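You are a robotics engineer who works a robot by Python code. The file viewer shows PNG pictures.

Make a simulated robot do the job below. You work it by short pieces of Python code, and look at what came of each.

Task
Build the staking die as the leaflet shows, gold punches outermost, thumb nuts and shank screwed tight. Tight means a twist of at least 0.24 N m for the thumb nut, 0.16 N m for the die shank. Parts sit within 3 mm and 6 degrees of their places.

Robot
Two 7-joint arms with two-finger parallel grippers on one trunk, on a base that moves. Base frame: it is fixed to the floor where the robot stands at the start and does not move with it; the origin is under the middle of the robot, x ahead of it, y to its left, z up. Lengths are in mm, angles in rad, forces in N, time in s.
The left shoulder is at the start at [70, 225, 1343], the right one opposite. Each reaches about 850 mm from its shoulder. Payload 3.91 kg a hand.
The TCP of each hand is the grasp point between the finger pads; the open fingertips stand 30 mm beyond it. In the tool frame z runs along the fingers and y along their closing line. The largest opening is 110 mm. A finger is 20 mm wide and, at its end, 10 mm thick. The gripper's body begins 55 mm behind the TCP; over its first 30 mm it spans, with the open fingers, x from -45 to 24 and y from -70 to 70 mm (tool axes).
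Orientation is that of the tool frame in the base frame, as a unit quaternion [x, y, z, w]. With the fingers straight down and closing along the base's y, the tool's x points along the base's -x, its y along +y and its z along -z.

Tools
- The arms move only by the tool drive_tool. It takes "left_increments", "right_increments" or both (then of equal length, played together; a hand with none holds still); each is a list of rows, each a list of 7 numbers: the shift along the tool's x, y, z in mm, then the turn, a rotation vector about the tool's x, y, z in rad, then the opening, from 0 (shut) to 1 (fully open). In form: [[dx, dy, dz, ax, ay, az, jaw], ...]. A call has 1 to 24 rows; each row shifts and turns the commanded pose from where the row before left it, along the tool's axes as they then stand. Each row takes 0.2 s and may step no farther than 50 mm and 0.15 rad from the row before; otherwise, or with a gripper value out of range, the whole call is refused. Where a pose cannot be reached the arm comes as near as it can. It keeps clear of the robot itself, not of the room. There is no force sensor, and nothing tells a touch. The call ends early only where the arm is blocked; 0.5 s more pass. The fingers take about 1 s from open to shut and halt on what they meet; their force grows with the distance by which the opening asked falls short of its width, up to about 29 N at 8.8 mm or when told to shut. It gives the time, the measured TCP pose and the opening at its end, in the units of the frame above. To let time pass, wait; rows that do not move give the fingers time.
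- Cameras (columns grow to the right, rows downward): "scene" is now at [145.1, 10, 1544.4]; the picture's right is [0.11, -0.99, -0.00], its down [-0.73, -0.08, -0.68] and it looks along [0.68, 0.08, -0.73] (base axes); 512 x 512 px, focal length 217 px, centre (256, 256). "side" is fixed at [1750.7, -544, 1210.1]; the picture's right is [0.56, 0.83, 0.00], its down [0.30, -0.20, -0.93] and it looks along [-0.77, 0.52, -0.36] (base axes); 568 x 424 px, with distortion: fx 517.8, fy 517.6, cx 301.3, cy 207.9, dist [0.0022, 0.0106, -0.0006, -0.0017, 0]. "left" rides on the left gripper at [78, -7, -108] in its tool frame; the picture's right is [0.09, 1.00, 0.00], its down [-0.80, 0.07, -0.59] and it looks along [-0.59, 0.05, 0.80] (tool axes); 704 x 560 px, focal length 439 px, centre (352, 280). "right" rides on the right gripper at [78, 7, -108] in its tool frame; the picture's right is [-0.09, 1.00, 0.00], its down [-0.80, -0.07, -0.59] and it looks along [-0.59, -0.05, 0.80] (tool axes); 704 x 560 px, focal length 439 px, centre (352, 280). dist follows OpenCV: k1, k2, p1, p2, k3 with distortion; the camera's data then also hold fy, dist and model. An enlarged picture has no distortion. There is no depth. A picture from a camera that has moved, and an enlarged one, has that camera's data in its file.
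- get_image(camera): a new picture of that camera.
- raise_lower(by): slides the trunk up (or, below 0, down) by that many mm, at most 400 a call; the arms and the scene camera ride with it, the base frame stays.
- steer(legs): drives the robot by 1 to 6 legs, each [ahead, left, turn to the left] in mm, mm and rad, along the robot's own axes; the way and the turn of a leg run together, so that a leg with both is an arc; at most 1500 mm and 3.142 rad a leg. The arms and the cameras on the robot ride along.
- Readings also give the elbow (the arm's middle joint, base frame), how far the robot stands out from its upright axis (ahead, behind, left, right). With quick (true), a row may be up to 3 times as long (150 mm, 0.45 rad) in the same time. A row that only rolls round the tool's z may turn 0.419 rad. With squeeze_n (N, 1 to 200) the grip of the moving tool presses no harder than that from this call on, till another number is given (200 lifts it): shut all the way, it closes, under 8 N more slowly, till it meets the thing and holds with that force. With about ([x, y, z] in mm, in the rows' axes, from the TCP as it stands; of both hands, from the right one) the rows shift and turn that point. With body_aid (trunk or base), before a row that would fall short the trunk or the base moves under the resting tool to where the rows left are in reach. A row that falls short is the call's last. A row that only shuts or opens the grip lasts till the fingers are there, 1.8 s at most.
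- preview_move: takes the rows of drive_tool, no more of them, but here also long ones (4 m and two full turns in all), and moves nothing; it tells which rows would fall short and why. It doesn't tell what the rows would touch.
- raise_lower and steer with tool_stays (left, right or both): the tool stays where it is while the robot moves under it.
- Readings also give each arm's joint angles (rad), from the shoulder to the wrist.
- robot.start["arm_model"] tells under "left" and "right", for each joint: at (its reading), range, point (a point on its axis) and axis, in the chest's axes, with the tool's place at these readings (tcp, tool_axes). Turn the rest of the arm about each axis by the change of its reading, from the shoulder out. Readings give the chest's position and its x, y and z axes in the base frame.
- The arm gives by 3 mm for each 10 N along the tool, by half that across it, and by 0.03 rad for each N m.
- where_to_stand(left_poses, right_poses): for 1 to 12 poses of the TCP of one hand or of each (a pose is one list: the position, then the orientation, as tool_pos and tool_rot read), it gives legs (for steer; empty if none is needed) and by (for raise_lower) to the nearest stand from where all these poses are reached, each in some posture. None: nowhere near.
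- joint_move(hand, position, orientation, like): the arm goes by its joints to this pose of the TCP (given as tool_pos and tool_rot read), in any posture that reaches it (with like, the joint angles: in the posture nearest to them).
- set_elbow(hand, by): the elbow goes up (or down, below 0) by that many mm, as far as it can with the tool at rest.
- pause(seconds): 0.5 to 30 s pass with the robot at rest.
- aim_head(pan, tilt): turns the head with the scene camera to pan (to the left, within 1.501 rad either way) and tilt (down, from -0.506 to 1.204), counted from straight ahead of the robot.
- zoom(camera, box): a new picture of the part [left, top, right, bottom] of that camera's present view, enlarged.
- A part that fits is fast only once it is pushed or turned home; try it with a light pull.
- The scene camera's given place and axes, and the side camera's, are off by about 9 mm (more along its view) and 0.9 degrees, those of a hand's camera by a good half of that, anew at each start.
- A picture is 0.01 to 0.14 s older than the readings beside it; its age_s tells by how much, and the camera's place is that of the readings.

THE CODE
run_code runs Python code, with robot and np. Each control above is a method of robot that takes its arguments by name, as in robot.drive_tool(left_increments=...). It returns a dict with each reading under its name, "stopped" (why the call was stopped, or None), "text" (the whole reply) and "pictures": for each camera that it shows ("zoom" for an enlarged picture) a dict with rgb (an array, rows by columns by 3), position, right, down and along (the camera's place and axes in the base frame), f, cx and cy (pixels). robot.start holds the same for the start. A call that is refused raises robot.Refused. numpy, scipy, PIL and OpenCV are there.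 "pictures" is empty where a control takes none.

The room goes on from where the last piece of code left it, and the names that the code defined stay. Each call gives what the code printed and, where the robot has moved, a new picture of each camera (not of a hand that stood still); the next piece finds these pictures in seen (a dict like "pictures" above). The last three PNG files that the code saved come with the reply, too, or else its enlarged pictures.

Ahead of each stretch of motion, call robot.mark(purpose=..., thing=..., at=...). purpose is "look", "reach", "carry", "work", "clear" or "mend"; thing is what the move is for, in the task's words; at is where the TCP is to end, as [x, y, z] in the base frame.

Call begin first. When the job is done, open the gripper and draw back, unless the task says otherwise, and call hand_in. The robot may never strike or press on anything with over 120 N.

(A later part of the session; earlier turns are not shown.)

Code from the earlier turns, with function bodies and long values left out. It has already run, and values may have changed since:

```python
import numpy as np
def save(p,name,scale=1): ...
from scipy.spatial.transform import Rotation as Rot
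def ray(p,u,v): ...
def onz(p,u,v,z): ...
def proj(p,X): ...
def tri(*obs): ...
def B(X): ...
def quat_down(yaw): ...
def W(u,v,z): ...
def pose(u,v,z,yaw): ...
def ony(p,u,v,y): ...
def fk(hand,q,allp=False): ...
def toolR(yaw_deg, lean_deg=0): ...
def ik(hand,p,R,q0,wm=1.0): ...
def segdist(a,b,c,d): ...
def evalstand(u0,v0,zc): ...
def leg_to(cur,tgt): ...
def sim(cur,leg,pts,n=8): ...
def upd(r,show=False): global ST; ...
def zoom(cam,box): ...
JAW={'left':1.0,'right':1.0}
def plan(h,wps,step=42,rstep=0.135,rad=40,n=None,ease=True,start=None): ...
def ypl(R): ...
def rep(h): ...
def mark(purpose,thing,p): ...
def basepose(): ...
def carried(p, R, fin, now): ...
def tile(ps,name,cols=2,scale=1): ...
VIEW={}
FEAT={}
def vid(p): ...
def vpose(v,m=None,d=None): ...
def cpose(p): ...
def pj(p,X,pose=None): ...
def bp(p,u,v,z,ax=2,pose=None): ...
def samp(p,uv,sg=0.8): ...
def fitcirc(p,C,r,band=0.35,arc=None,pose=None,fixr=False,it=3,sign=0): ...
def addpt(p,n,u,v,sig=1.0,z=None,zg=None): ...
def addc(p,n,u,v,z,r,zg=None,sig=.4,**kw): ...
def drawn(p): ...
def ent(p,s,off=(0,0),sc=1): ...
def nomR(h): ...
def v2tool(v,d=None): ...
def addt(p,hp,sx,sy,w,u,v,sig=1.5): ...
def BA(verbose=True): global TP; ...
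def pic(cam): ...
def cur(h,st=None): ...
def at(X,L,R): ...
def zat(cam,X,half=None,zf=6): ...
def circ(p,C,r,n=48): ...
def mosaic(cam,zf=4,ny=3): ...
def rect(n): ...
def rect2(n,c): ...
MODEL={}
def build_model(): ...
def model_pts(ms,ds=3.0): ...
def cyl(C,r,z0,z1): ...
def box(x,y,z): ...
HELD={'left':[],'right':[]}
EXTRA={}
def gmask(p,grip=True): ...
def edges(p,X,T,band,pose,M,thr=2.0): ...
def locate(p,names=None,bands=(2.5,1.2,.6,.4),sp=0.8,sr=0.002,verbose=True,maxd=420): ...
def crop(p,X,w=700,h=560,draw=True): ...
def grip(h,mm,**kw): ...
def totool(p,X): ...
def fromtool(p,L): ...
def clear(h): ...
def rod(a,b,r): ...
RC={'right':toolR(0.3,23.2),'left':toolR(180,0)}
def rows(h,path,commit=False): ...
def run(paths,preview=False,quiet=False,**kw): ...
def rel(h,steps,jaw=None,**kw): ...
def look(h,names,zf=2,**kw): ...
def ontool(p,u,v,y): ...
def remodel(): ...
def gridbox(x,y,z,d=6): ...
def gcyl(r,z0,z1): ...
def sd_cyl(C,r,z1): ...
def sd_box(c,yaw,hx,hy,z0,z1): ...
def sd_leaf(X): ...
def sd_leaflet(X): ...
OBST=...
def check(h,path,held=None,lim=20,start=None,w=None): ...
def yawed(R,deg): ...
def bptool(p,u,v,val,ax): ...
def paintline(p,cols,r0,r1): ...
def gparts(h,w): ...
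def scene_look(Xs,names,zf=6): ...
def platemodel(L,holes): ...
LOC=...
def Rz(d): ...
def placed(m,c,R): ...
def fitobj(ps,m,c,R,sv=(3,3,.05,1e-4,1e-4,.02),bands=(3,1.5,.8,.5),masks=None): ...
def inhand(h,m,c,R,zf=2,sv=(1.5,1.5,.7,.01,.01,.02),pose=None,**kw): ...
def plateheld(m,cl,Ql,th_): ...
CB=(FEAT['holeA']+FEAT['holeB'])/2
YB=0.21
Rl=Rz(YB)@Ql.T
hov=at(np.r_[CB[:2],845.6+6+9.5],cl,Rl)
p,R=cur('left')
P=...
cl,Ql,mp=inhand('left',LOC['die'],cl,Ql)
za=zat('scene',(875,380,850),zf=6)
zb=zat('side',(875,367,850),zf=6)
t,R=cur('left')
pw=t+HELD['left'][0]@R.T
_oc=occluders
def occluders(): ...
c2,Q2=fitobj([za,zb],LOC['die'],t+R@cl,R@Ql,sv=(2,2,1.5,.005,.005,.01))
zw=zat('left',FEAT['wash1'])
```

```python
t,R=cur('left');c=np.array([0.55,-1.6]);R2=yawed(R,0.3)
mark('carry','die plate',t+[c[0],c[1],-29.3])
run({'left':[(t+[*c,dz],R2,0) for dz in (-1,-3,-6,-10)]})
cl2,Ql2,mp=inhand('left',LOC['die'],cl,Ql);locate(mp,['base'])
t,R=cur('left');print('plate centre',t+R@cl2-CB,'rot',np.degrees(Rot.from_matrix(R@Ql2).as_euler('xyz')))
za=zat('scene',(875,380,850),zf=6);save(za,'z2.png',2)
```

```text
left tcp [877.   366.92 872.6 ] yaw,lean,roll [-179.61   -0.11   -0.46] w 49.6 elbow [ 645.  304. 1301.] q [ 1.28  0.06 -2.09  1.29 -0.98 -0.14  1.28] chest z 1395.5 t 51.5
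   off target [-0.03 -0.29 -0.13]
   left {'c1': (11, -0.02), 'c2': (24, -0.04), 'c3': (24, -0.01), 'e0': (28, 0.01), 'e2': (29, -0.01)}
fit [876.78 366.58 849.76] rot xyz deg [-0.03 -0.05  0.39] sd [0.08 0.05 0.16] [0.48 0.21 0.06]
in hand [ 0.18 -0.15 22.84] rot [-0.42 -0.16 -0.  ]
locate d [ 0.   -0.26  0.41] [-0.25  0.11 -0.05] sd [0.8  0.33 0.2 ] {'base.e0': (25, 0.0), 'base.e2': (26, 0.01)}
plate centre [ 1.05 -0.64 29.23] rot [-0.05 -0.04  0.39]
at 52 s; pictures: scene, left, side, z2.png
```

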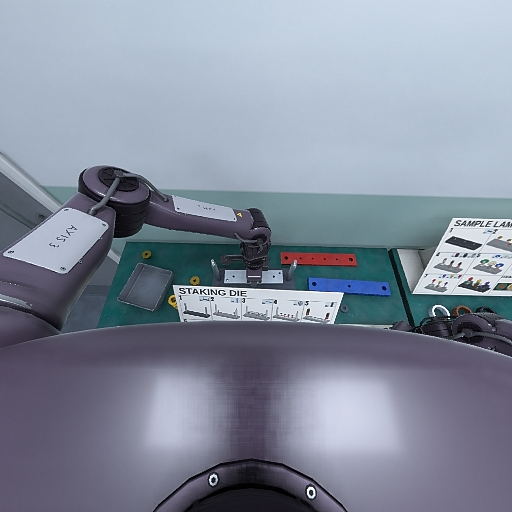

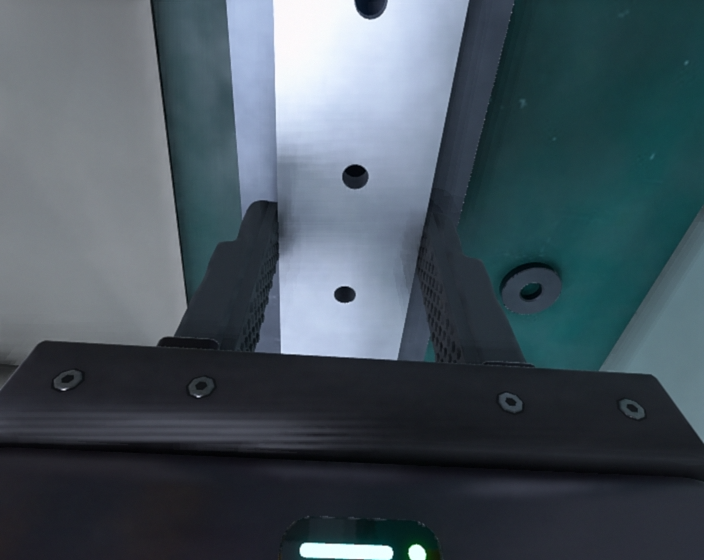

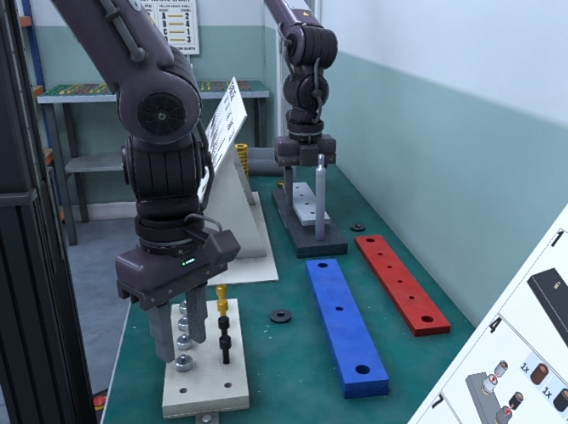

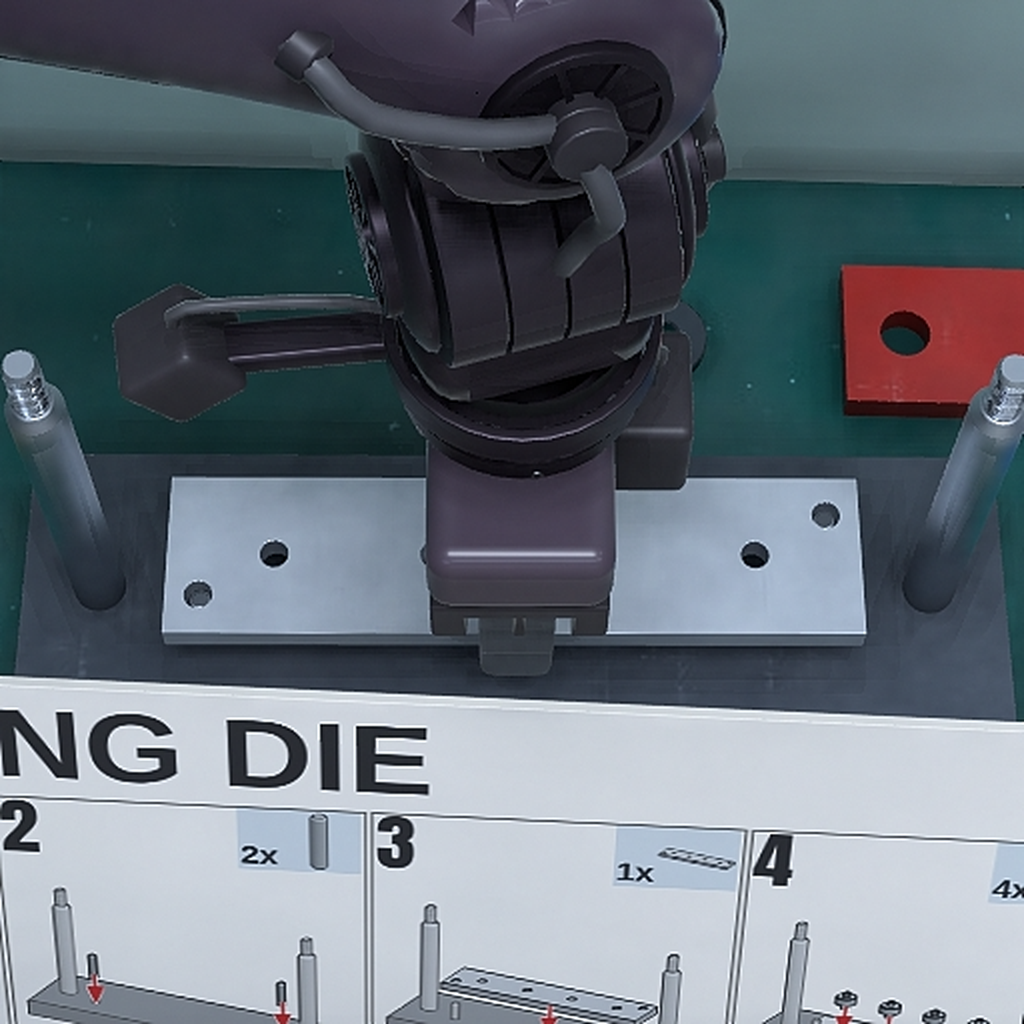

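```python
t,R=cur('left');R2=yawed(R,-0.12)
run({'left':[(t+[0,.4,dz],R2,0) for dz in (-5,-11,-17,-21.3)]})
cl2,Ql2,mp=inhand('left',LOC['die'],cl,Ql);locate(mp,['base'])
t,R=cur('left');print('plate centre',t+R@cl2-CB,'rot',np.degrees(Rot.from_matrix(R@Ql2).as_euler('xyz')))
zb=zat('side',(875,367,830),zf=6);save(zb,'z2.png',2)
```

```text
left tcp [876.82 366.83 853.39] yaw,lean,roll [-179.62   -0.2    -0.38] w 49.6 elbow [ 653.  303. 1287.] q [ 1.24  0.04 -2.11  1.22 -0.95 -0.14  1.25] chest z 1395.1 t 52.6
   off target [-0.18 -0.23  1.68]
   left {'c1': (11, -0.02), 'c2': (24, -0.04), 'c3': (24, -0.01), 'e0': (28, -0.0), 'e2': (29, -0.01)}
fit [876.55 366.53 830.57] rot xyz deg [ 0.04 -0.08  0.4 ] sd [0.07 0.05 0.16] [0.48 0.21 0.06]
in hand [ 0.2  -0.15 22.83] rot [-0.41 -0.28 -0.01]
locate d [-0.    0.12  0.68] [ 0.16 -0.04  0.09] sd [0.8  0.3  0.17] {'base.e0': (22, 0.0), 'base.e2': (24, 0.01)}
plate centre [ 0.81 -0.31 10.31] rot [ 0.05 -0.09  0.4 ]
at 53 s; pictures: scene, left, side, z2.png
```

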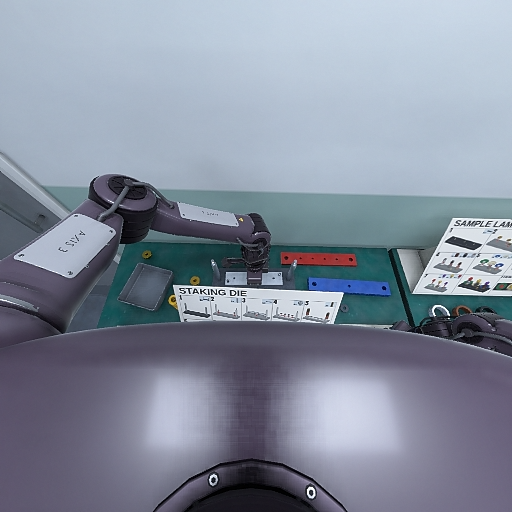

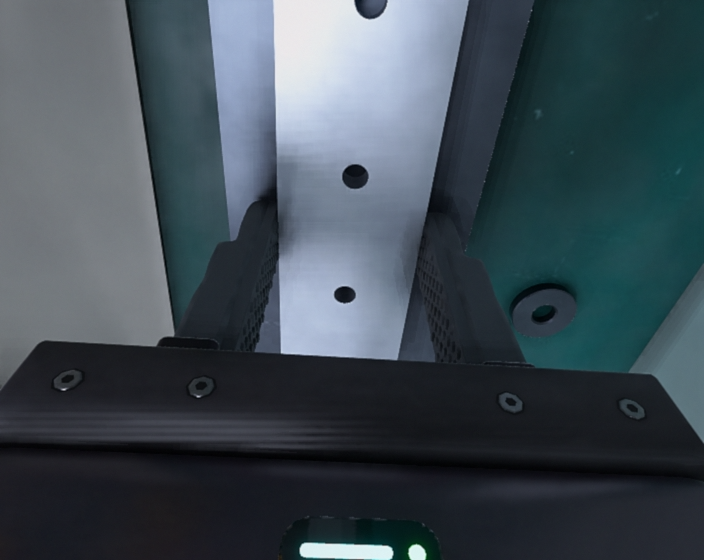

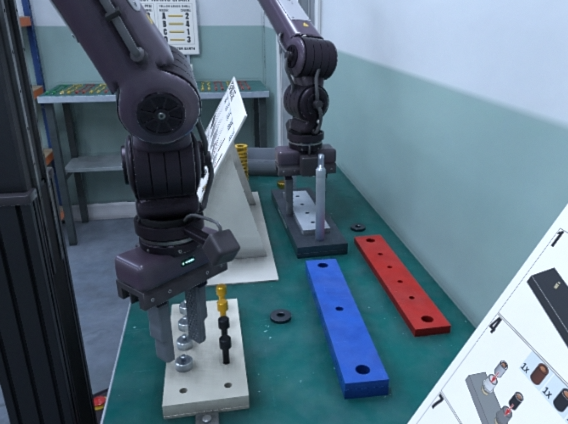

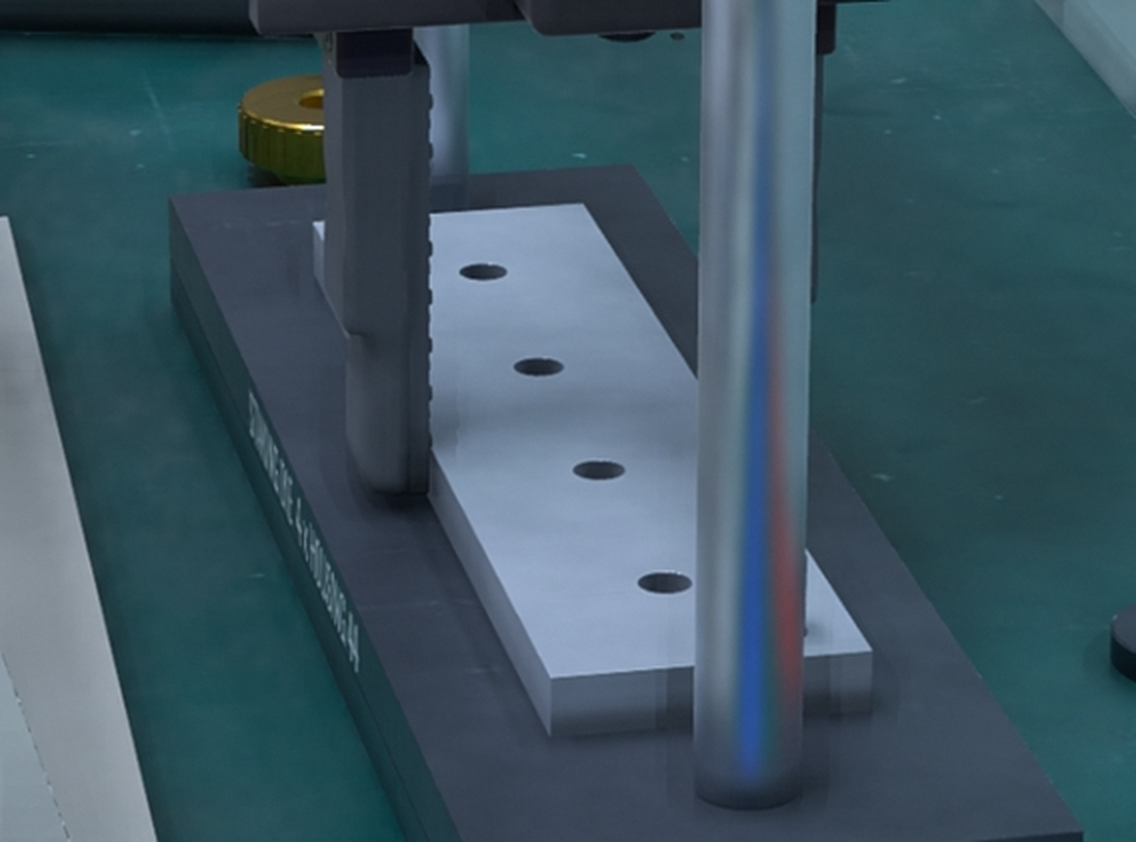

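```python
mark('clear','die plate',cur('left')[0]+[0,0,150])
grip('left',64);HELD['left']=[]
CD=np.r_[CB[:2]+[0,-.2],830.9];MODEL['die']=placed(LOC['die'],CD,Rz(.3));MODEL['die']['circ']=MODEL['die']['circ'][1:5];OBST['die']=sd_box(CD,.3,104,25,821,831)
EXTRA['dowA']=cyl(FEAT['holeA'],4.5,821,847);EXTRA['dowB']=cyl(FEAT['holeB'],4.5,821,847)
ml=look('left',['base','die'])
Rs=toolR(180,12);Ls=np.array([-2.3,0,8.]);gs=at(FEAT['spring1'],Ls,Rs);print(gs)
p,R=cur('left')
P=plan('left',[(p+[0,0,70],R),((850,372,1025),R),((680,372,1035),toolR(180,8)),((600,330,1010),Rs,54),(gs+[-8,0,45],Rs,54)],rad=[20,50,60,40],step=46)
check('left',P,lim=25);check('left',plan('left',[(gs,Rs,54)],start=P[-1][:2]),start=P[-1][:2],w=54);r=run({'left':P},preview=True)
```

```text
left width 64.6 t 53.4
locate d [-1.22  0.78  0.98] [ 0.06  0.67 -1.33] sd [0.22 0.25 0.19] {'base.e0': (20, 0.24), 'base.e2': (25, -0.01), 'die.c0': (11, -0.04), 'die.c1': (24, -0.04), 'die.c2': (24, -0.02), 'die.e0': (39, -0.0), 'die.e2': (39, -0.01)}
  located tcp [876.29 367.22 852.12] [-179.68   -0.28   -0.29]
[618.63 265.32 906.16]
12 rows; near: fing-die 6.9@0, fing-base 9.4@0, cam-postA 23.9@0
2 rows; near: fing-spring1 11.0@0
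12 rows: every row is in reach
at 53 s; pictures: scene, left, side, 283_zoom.png, 284_zoom.png, 285_zoom.png
```

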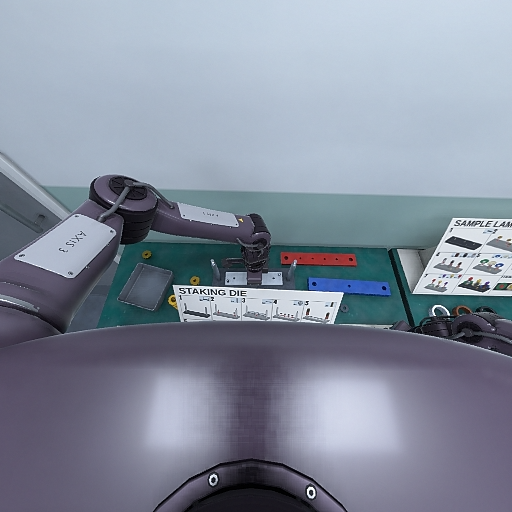

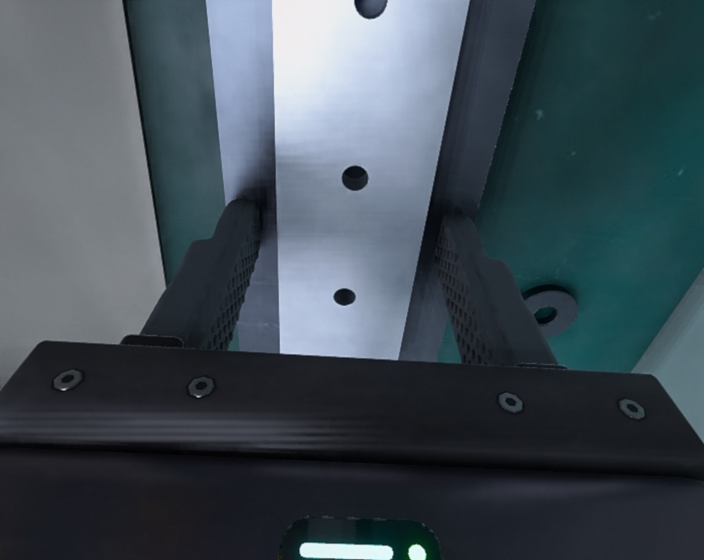

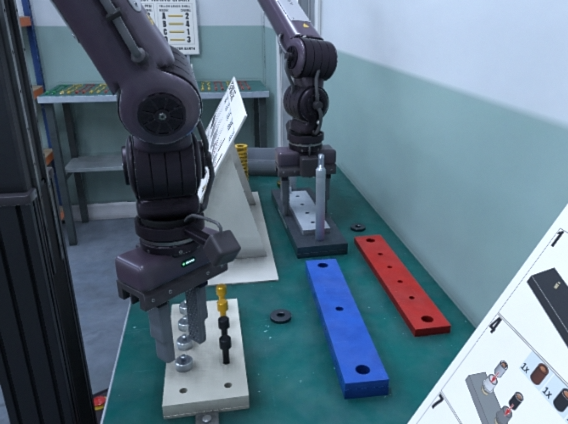

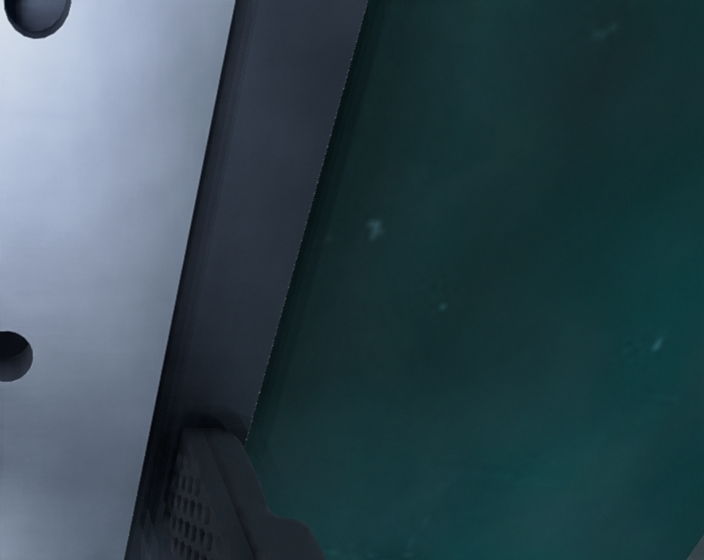

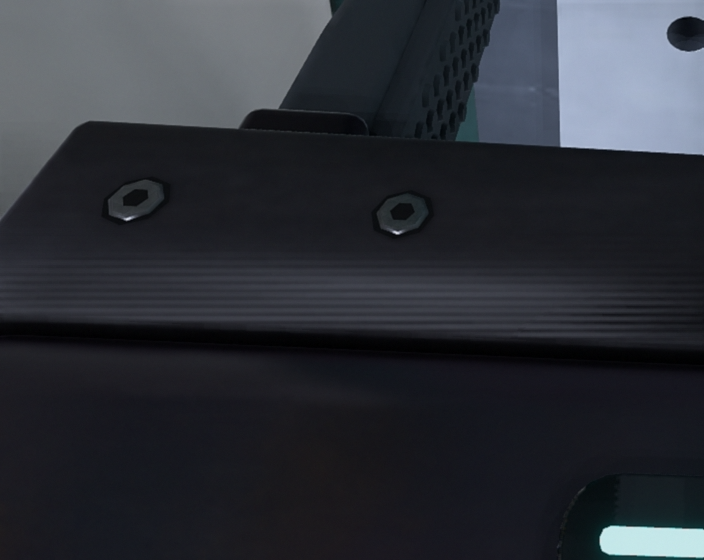

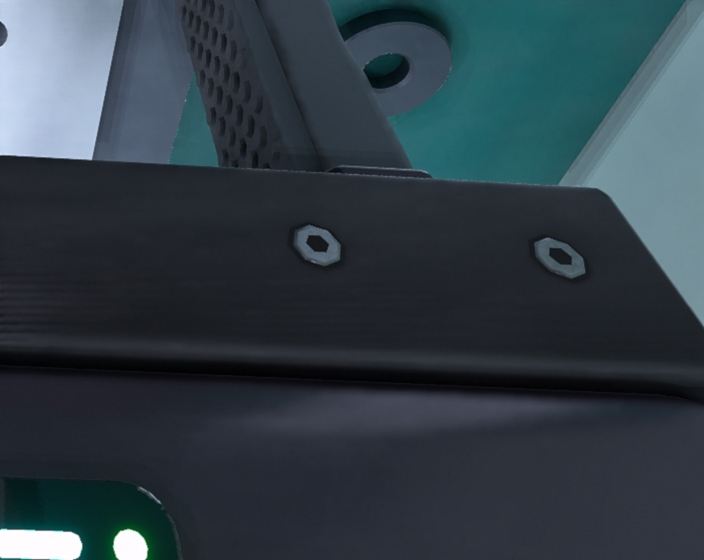

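```python
mark('reach','spring',P[-1][0]);run({'left':P});clear('left')
m=look('right',['rack'])
def anvil_fit(p,C,show=None):
    z=zat(p,np.r_[C[:2],828],zf=6);c,r,e=fitcirc(z,np.r_[C[:2],827.3],9.0,band=.12);c2,r2,e2=fitcirc(z,np.r_[C[:2],833.3],2.3,band=.4)
    print('anvil top face',c,round(r,2),round(e,3),'nub',c2,round(r2,2),round(e2,3));return z,c
z,c=anvil_fit('right',FEAT['anv4']);print(FEAT['anv4']);save(drawn(z),'z1.png',1.5)
za=zat('scene',(875,380,830),zf=6);locate(za,['base','red','posts'],maxd=2000,bands=(2,1,.7));za['_dr']=[];zb=zat('side',(875,367,830),zf=6)
CD,QD=fitobj([za,zb],LOC['die'],CD,Rz(.3),sv=(1,1,.5,.002,.002,.01));save(drawn(za),'z2.png',2)
```

```text
left tcp [610.77 263.85 947.41] yaw,lean,roll [179.91  12.09  -0.11] w 54.1 elbow [ 362.  126. 1372.] q [ 1.41  1.27 -2.15  2.07 -0.78 -0.21  0.65] chest z 1399.0 t 57.0
   off target [ 0.13 -1.47 -3.74]
left axis-to-leaflet: upper 409 fore 193 wrist 94 wrist5 [ 544.  268. 1205.]
locate d [-0.49  0.43 -0.2 ] [-0.17 -0.25  1.05] sd [0.25 0.32 0.24] {'rack.c1': (23, -0.05), 'rack.e0': (36, 0.08), 'rack.e1': (13, -0.03), 'rack.e2': (54, -0.0)}
  located tcp [1302.35  135.98  872.79] [40.25 -0.3   0.14]
anvil top face [1303.94  136.29  827.3 ] 9.3 0.067 nub [1304.04  136.42  833.3 ] 2.48 0.017
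[1304.4   136.52  833.33]
locate d [-0.13  0.09 -0.23] [ 0.32  0.73 -0.01] sd [0.7  0.61 0.54] {'base.e0': (45, 0.41), 'base.e1': (22, -0.11), 'base.e2': (90, -0.0), 'base.e3': (21, -0.0), 'posts.c0': (19, 0.12), 'posts.c1': (12, 0.63), 'red.c4': (24, 0.32), 'red.e0': (12, -0.13), 'red.e2': (19, -0.03), 'red.e3': (16, -0.36)}
   scene {'c1': (24, 0.2), 'c2': (24, 0.15), 'c3': (24, 0.12), 'c4': (24, 0.17), 'e0': (68, -0.09), 'e1': (16, 0.03), 'e2': (68, -0.11), 'e3': (16, 0.03)}
   side {'c1': (24, 0.09), 'c2': (24, 0.07), 'c3': (24, 0.09), 'c4': (20, 0.07), 'e0': (68, -0.02), 'e1': (10, 0.0), 'e2': (39, -0.02), 'e3': (9, -0.02)}
fit [876.01 366.82 831.08] rot xyz deg [ 0.01 -0.01  0.36] sd [0.11 0.07 0.07] [0.1  0.04 0.06]
at 57 s; pictures: scene, left, side, z1.png, z2.png
```

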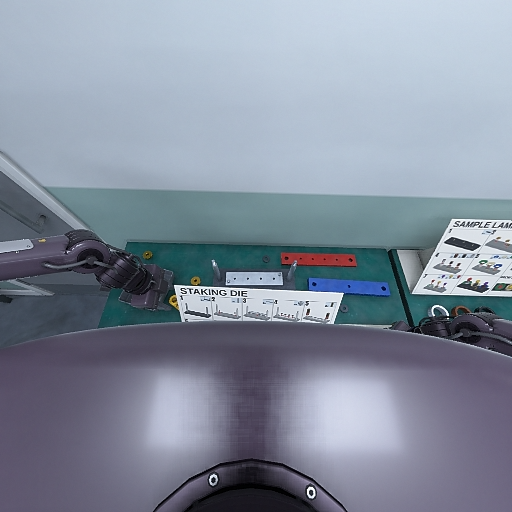

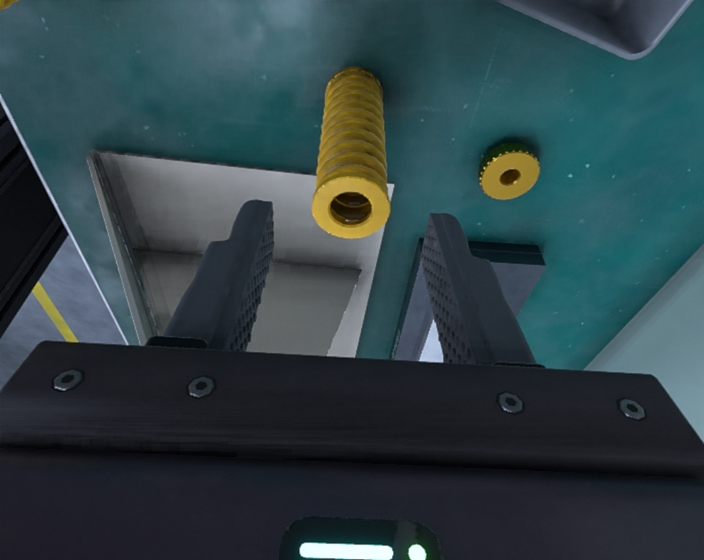

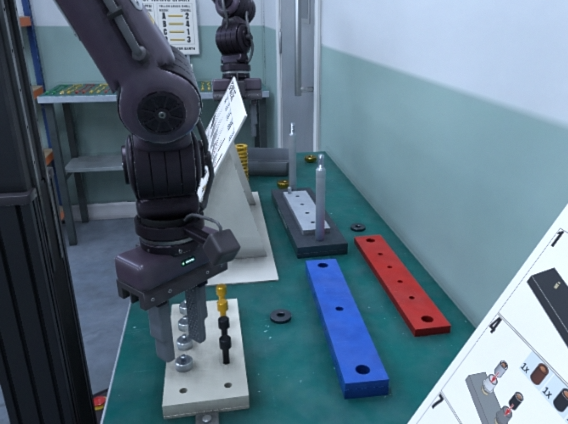

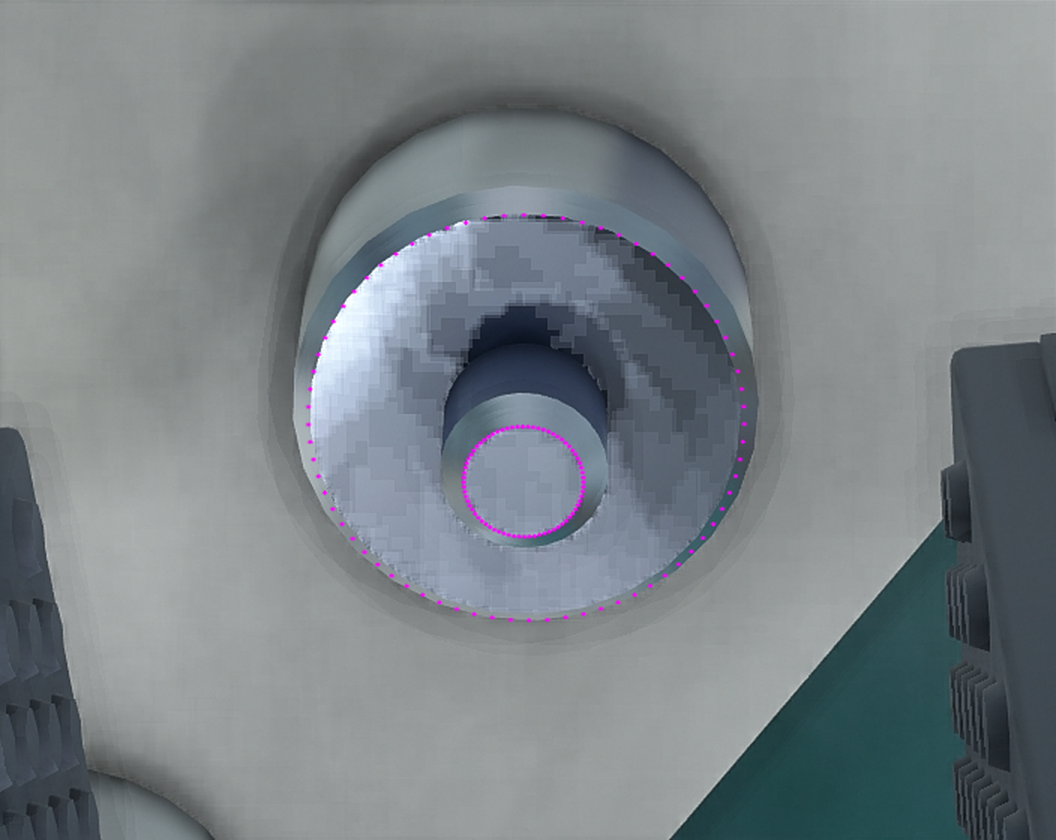

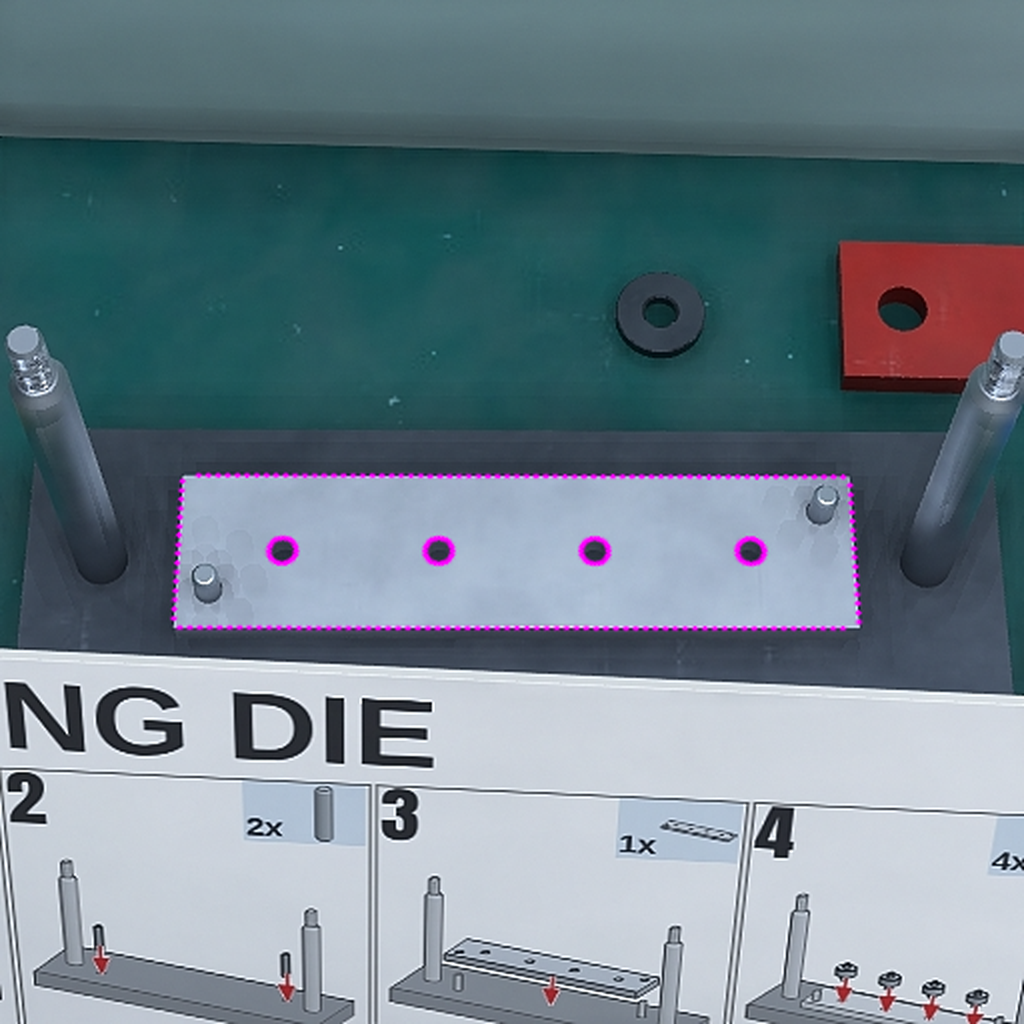

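```python
for h in ('left','right'): print(h,'commanded-actual (bench xyz, deg)',np.degrees(Rot.from_matrix(RC[h]@cur(h)[1].T).as_rotvec()))
MODEL['die']=placed(LOC['die'],CD,QD);MODEL['die']['circ']=MODEL['die']['circ'][1:5]
DH=[c for c,r in MODEL['die']['circ']];print(np.array(DH))
p,R=cur('right');Ra=toolR(40);g=np.array([1304.05,136.42,849.0])
mark('reach','anvil',g)
run({'right':[(g+[0,0,12],Ra,JAW['right']),(g+[0,0,3],Ra,JAW['right']),(g,Ra,JAW['right']),(g,Ra,0)]})
m=look('right',['rack'])
def nub(h,C,z):
    p=zat(h,np.r_[C[:2],z-6],zf=6);c,r,e=fitcirc(p,np.r_[C[:2],z],2.45,band=.45);print('nub',c,round(r,2),round(e,3),'in tool',totool(p,c));return p,c
z,c=nub('right',g,833.3);save(drawn(z),'z1.png',1.2)
```

```text
left commanded-actual (bench xyz, deg) [ 0.05 -0.05  0.15]
right commanded-actual (bench xyz, deg) [-0.04 -0.   -0.15]
[[804.02 366.37 831.07]
 [852.02 366.67 831.08]
 [900.01 366.97 831.09]
 [948.01 367.28 831.09]]
right tcp [1304.89  135.39  848.78] yaw,lean,roll [39.72 -0.15  0.17] w 18.5 elbow [1394.   39. 1374.] q [ 1.2   1.52 -2.4   1.85 -0.38 -0.29 -0.55] chest z 1395.6 t 59.3
   off target [ 0.84 -1.03 -0.22]
locate d [-0.08  0.64  0.26] [0.1  0.27 1.09] sd [0.25 0.29 0.2 ] {'rack.c0': (16, -0.08), 'rack.c1': (24, -0.07), 'rack.e0': (20, 0.03), 'rack.e2': (47, -0.01)}
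  located tcp [1304.81  136.03  849.04] [39.78 -0.14  0.16]
nub [1304.66  135.8   833.3 ] 2.49 0.009 in tool [-0.3   0.03 15.74]
at 59 s; pictures: scene, right, side, z1.png
```

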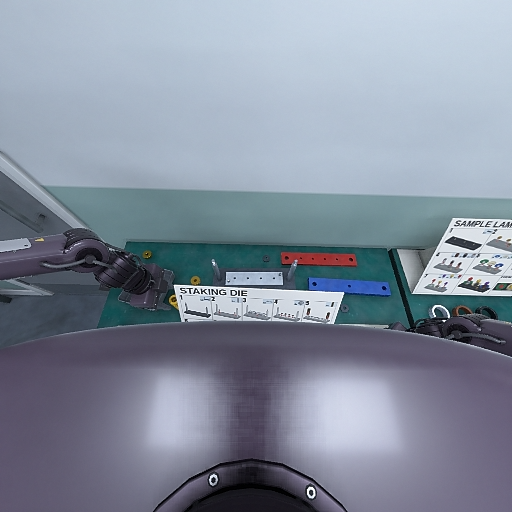

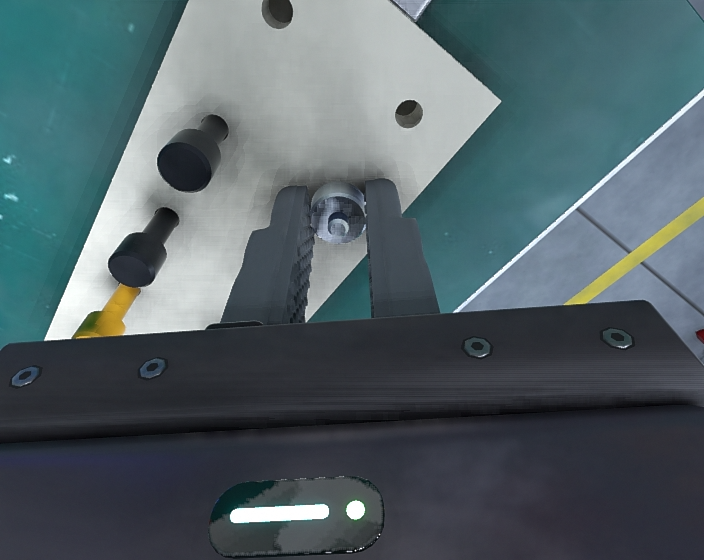

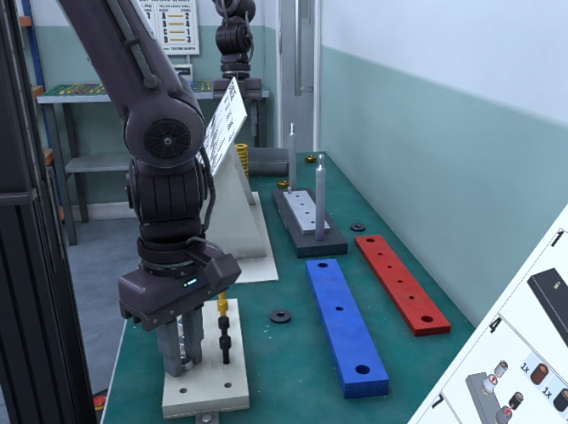

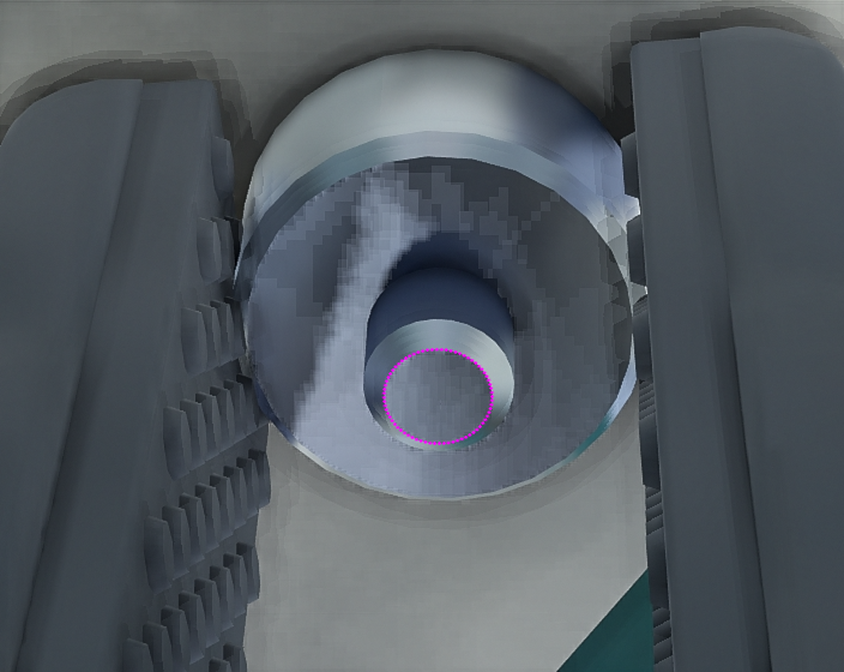

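```python
Ln=totool(z,c);Rg=cur('right')[1];Lax=Rg.T@np.array([0,0,-1.])
def anvheld(Ln,Lax): return np.vstack([rod(Ln+6*Lax,Ln+16*Lax,10),rod(Ln+16*Lax,Ln+25*Lax,4)])
def carry_anvil(k,Ln,Lax,go=True):
    HELD['right']=[anvheld(Ln,Lax)]
    p,R=cur('right');hov=at(DH[k]+[0,0,15],Ln+16*Lax,R)
    P=plan('right',[(p+[0,0,55],R),((max(p[0]-60,1190),300,1000),R),((1080,372,1042),R),((max(hov[0]+15,905),372,1045),R),(hov+[0,0,100],R),(hov,R)] if k<2 else
       [(p+[0,0,55],R),((max(p[0]-60,1190),300,1000),R),((1080,372,1042),R),((hov[0],370,1050),R),(hov,R)],rad=[22,70,60,45,35] if k<2 else [22,70,50,35],step=46)
    check('right',P,HELD['right'][0],w=19,lim=16)
    if go:
        mark('carry','anvil',hov-[0,0,15]);run({'right':P});clear('right')
    else: run({'right':P},preview=True)
def anvil_hover(k,Ln,Lax):
    m=look('right',['die','base','red'],bands=(3.5,2,1,.5,.4));z=zat('right',fromtool(m,Ln+14*Lax),zf=5)
    c,r,e=fitcirc(z,fromtool(m,Ln),2.48,band=.4,fixr=True);print('nub in tool now',totool(m,c),'was',Ln)
    e=fromtool(m,Ln+22*Lax)-DH[k]+[0,0,6];print('anvil axis - hole, seat gap',e);circ(z,DH[k],4.2)
    save(drawn(z),'z1.png',1.2);save(drawn(m)[:720],'z3.png')
    zb=zat('side',DH[k]+[0,0,15],zf=6);save(zb,'z2.png',2);return e
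carry_anvil(0,Ln,Lax,go=False)
```

```text
19 rows; near: held-anv4 -6.8@0, held-rack -0.5@0, fing-anv4 -0.0@0, held-die 6.1@18, body-postA 9.6@18, fing-rack 10.1@0, fing-anv3 11.7@0, held-dowA 11.8@18, fing-dowA 12.5@18
19 rows: every row is in reach
at 59 s; pictures: scene, side
```

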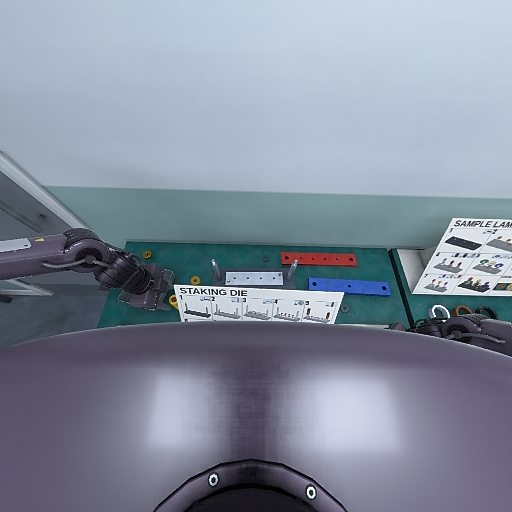

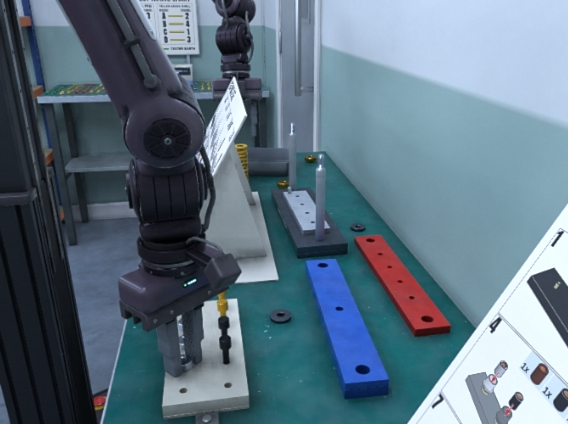

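```python
del OBST['anv4'];carry_anvil(0,Ln,Lax);e=anvil_hover(0,Ln,Lax)
```

```text
19 rows; near: held-rack -0.5@0, held-die 6.1@18, body-postA 9.6@18, fing-rack 10.1@0, fing-anv3 11.7@0, held-dowA 11.8@18, fing-dowA 12.5@18
right tcp [806.91 368.24 876.88] yaw,lean,roll [39.65  0.21  0.01] w 18.5 elbow [1044.  301. 1293.] q [ 1.25 -0.12 -2.08  1.12 -1.01 -0.09  0.6 ] chest z 1396.3 t 64.2
   off target [ 2.74  1.65 -0.94]
right axis-to-leaflet: upper 239 fore 145 wrist 116 wrist5 [ 810.  370. 1144.]
locate d [-0.74 -0.03  0.7 ] [-1.16  1.22  0.79] sd [0.28 0.28 0.24] {'base.e0': (34, 0.07), 'base.e2': (41, -0.19), 'base.e3': (8, 0.02), 'die.c1': (24, -0.08), 'die.e0': (29, -0.03), 'die.e2': (27, 0.05)}
  located tcp [806.17 368.21 877.58] [39.69  0.3   0.02]
nub in tool now [-0.59  0.06 15.74] was [-0.3   0.03 15.74]
anvil axis - hole, seat gap [ 1.71  1.51 14.76]
at 64 s; pictures: scene, right, side, z1.png, z3.png, z2.png
```

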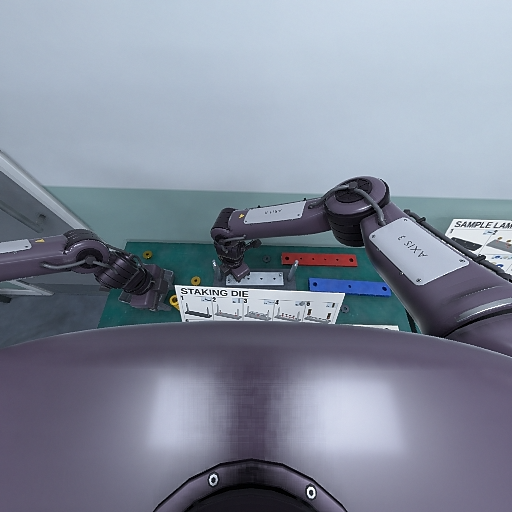

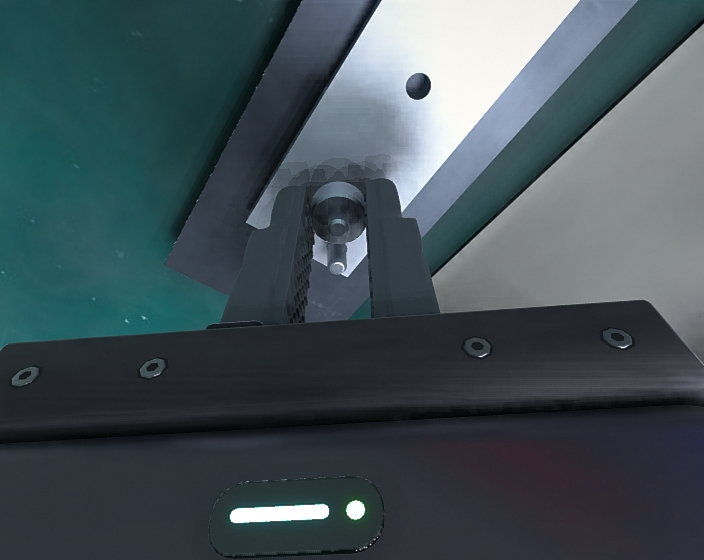

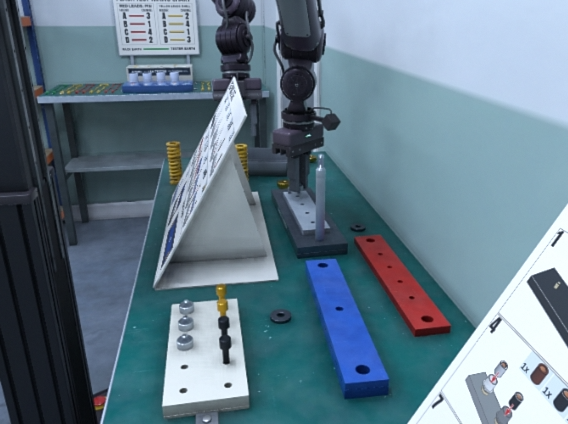

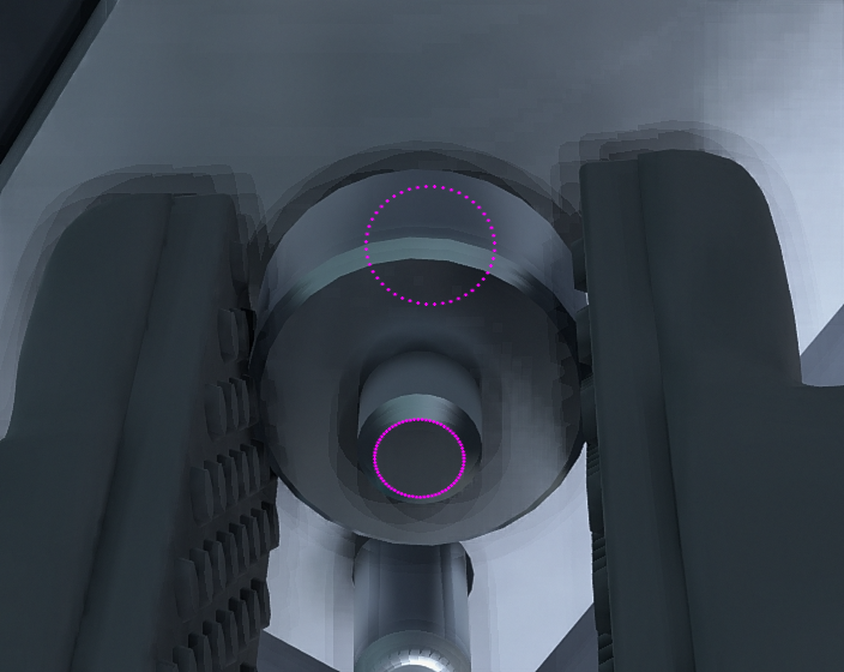

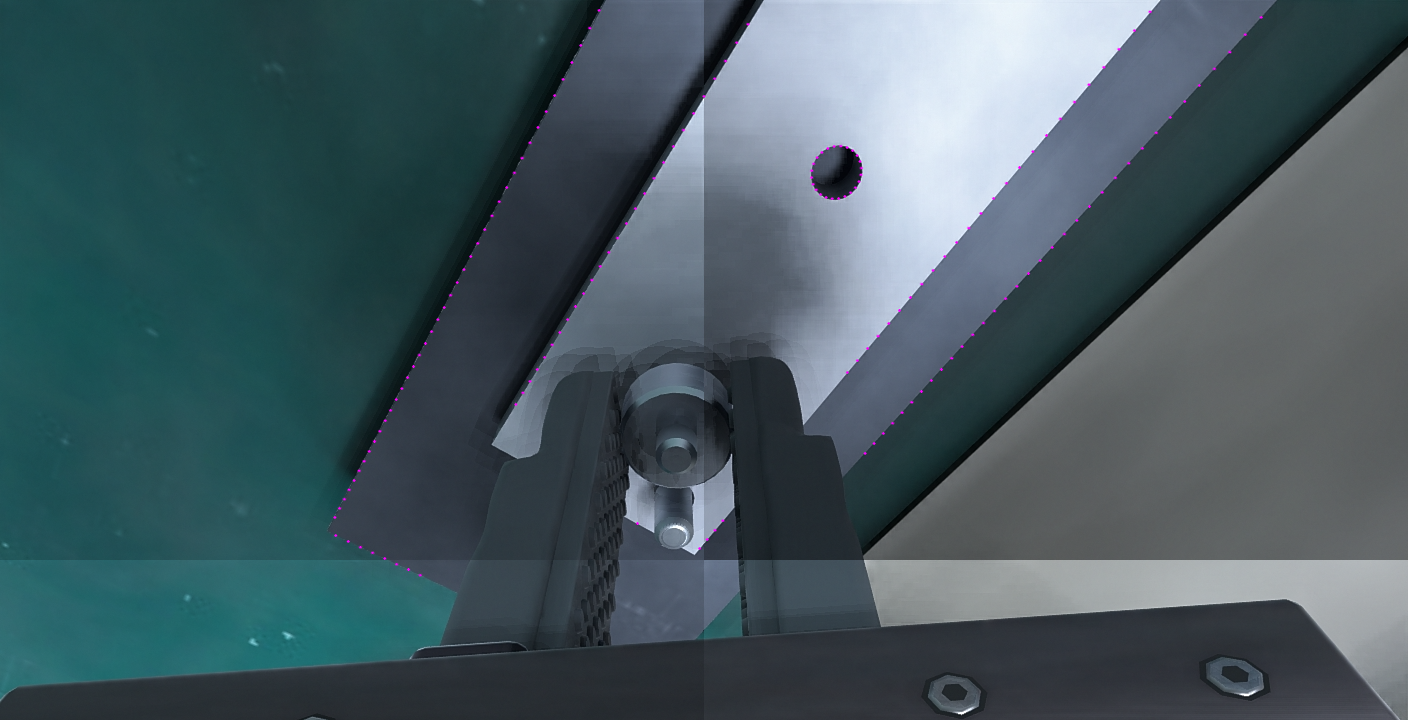

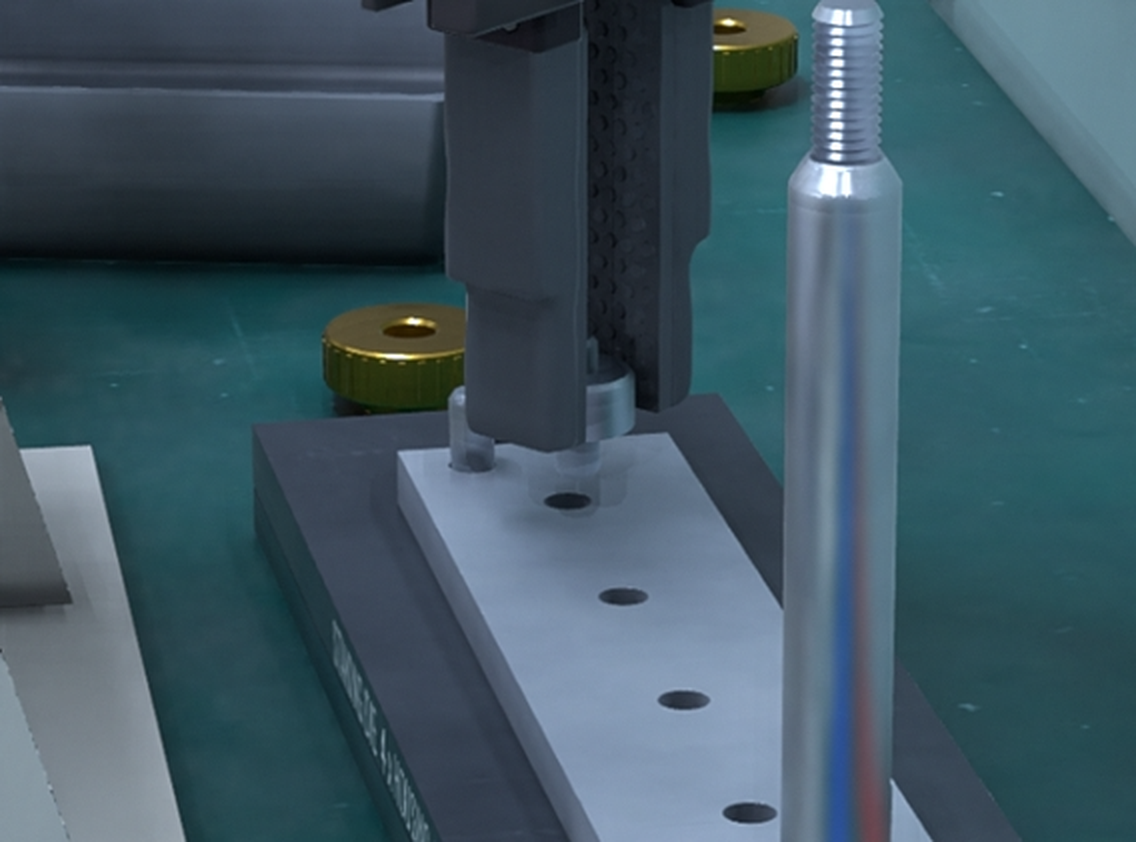

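```python
def anvil_seat(k,e,Ln,Lax):
    c=-e[:2];gp=e[2]
    mark('work','anvil',cur('right')[0]+[c[0],c[1],-gp])
    rel('right',[(*c,-(gp-13)),(*c,-(gp-10)),(*c,-(gp-6)),(*c,-(gp-2)),(*c,-gp-1.2)])
    m=look('right',['die','base','red']);z=zat('right',fromtool(m,Ln+10*Lax),zf=6)
    c,r,_=fitcirc(z,fromtool(m,Ln),2.48,band=.4,fixr=True);print('nub in tool now',totool(m,c),'was',Ln)
    print('anvil axis - hole, seat gap',fromtool(m,Ln+22*Lax)-DH[k]+[0,0,6])
    tile([drawn(z),zat('side',DH[k]+[0,0,15],zf=6)],'z1.png')
anvil_seat(0,e-[.12,.08,0],Ln,Lax)
```

```text
right tcp [803.38 366.16 862.7 ] yaw,lean,roll [39.67  0.07  0.01] w 18.5 elbow [1038.  295. 1286.] q [ 1.22 -0.14 -2.1   1.06 -0.99 -0.09  0.58] chest z 1396.4 t 65.5
   off target [-1.19 -0.62  1.09]
locate d [0.77 0.61 0.04] [-0.36 -0.34  1.23] sd [0.26 0.26 0.23] {'base.e0': (34, 0.07), 'base.e2': (40, -0.24), 'base.e3': (9, -0.0), 'die.c1': (24, -0.08), 'die.e0': (29, -0.03), 'die.e2': (25, 0.04)}
  located tcp [804.15 366.78 862.74] [39.74  0.07  0.04]
nub in tool now [-0.35  0.13 15.74] was [-0.3   0.03 15.74]
anvil axis - hole, seat gap [-0.17  0.15 -0.08]
at 66 s; pictures: scene, right, side, z1.png
```

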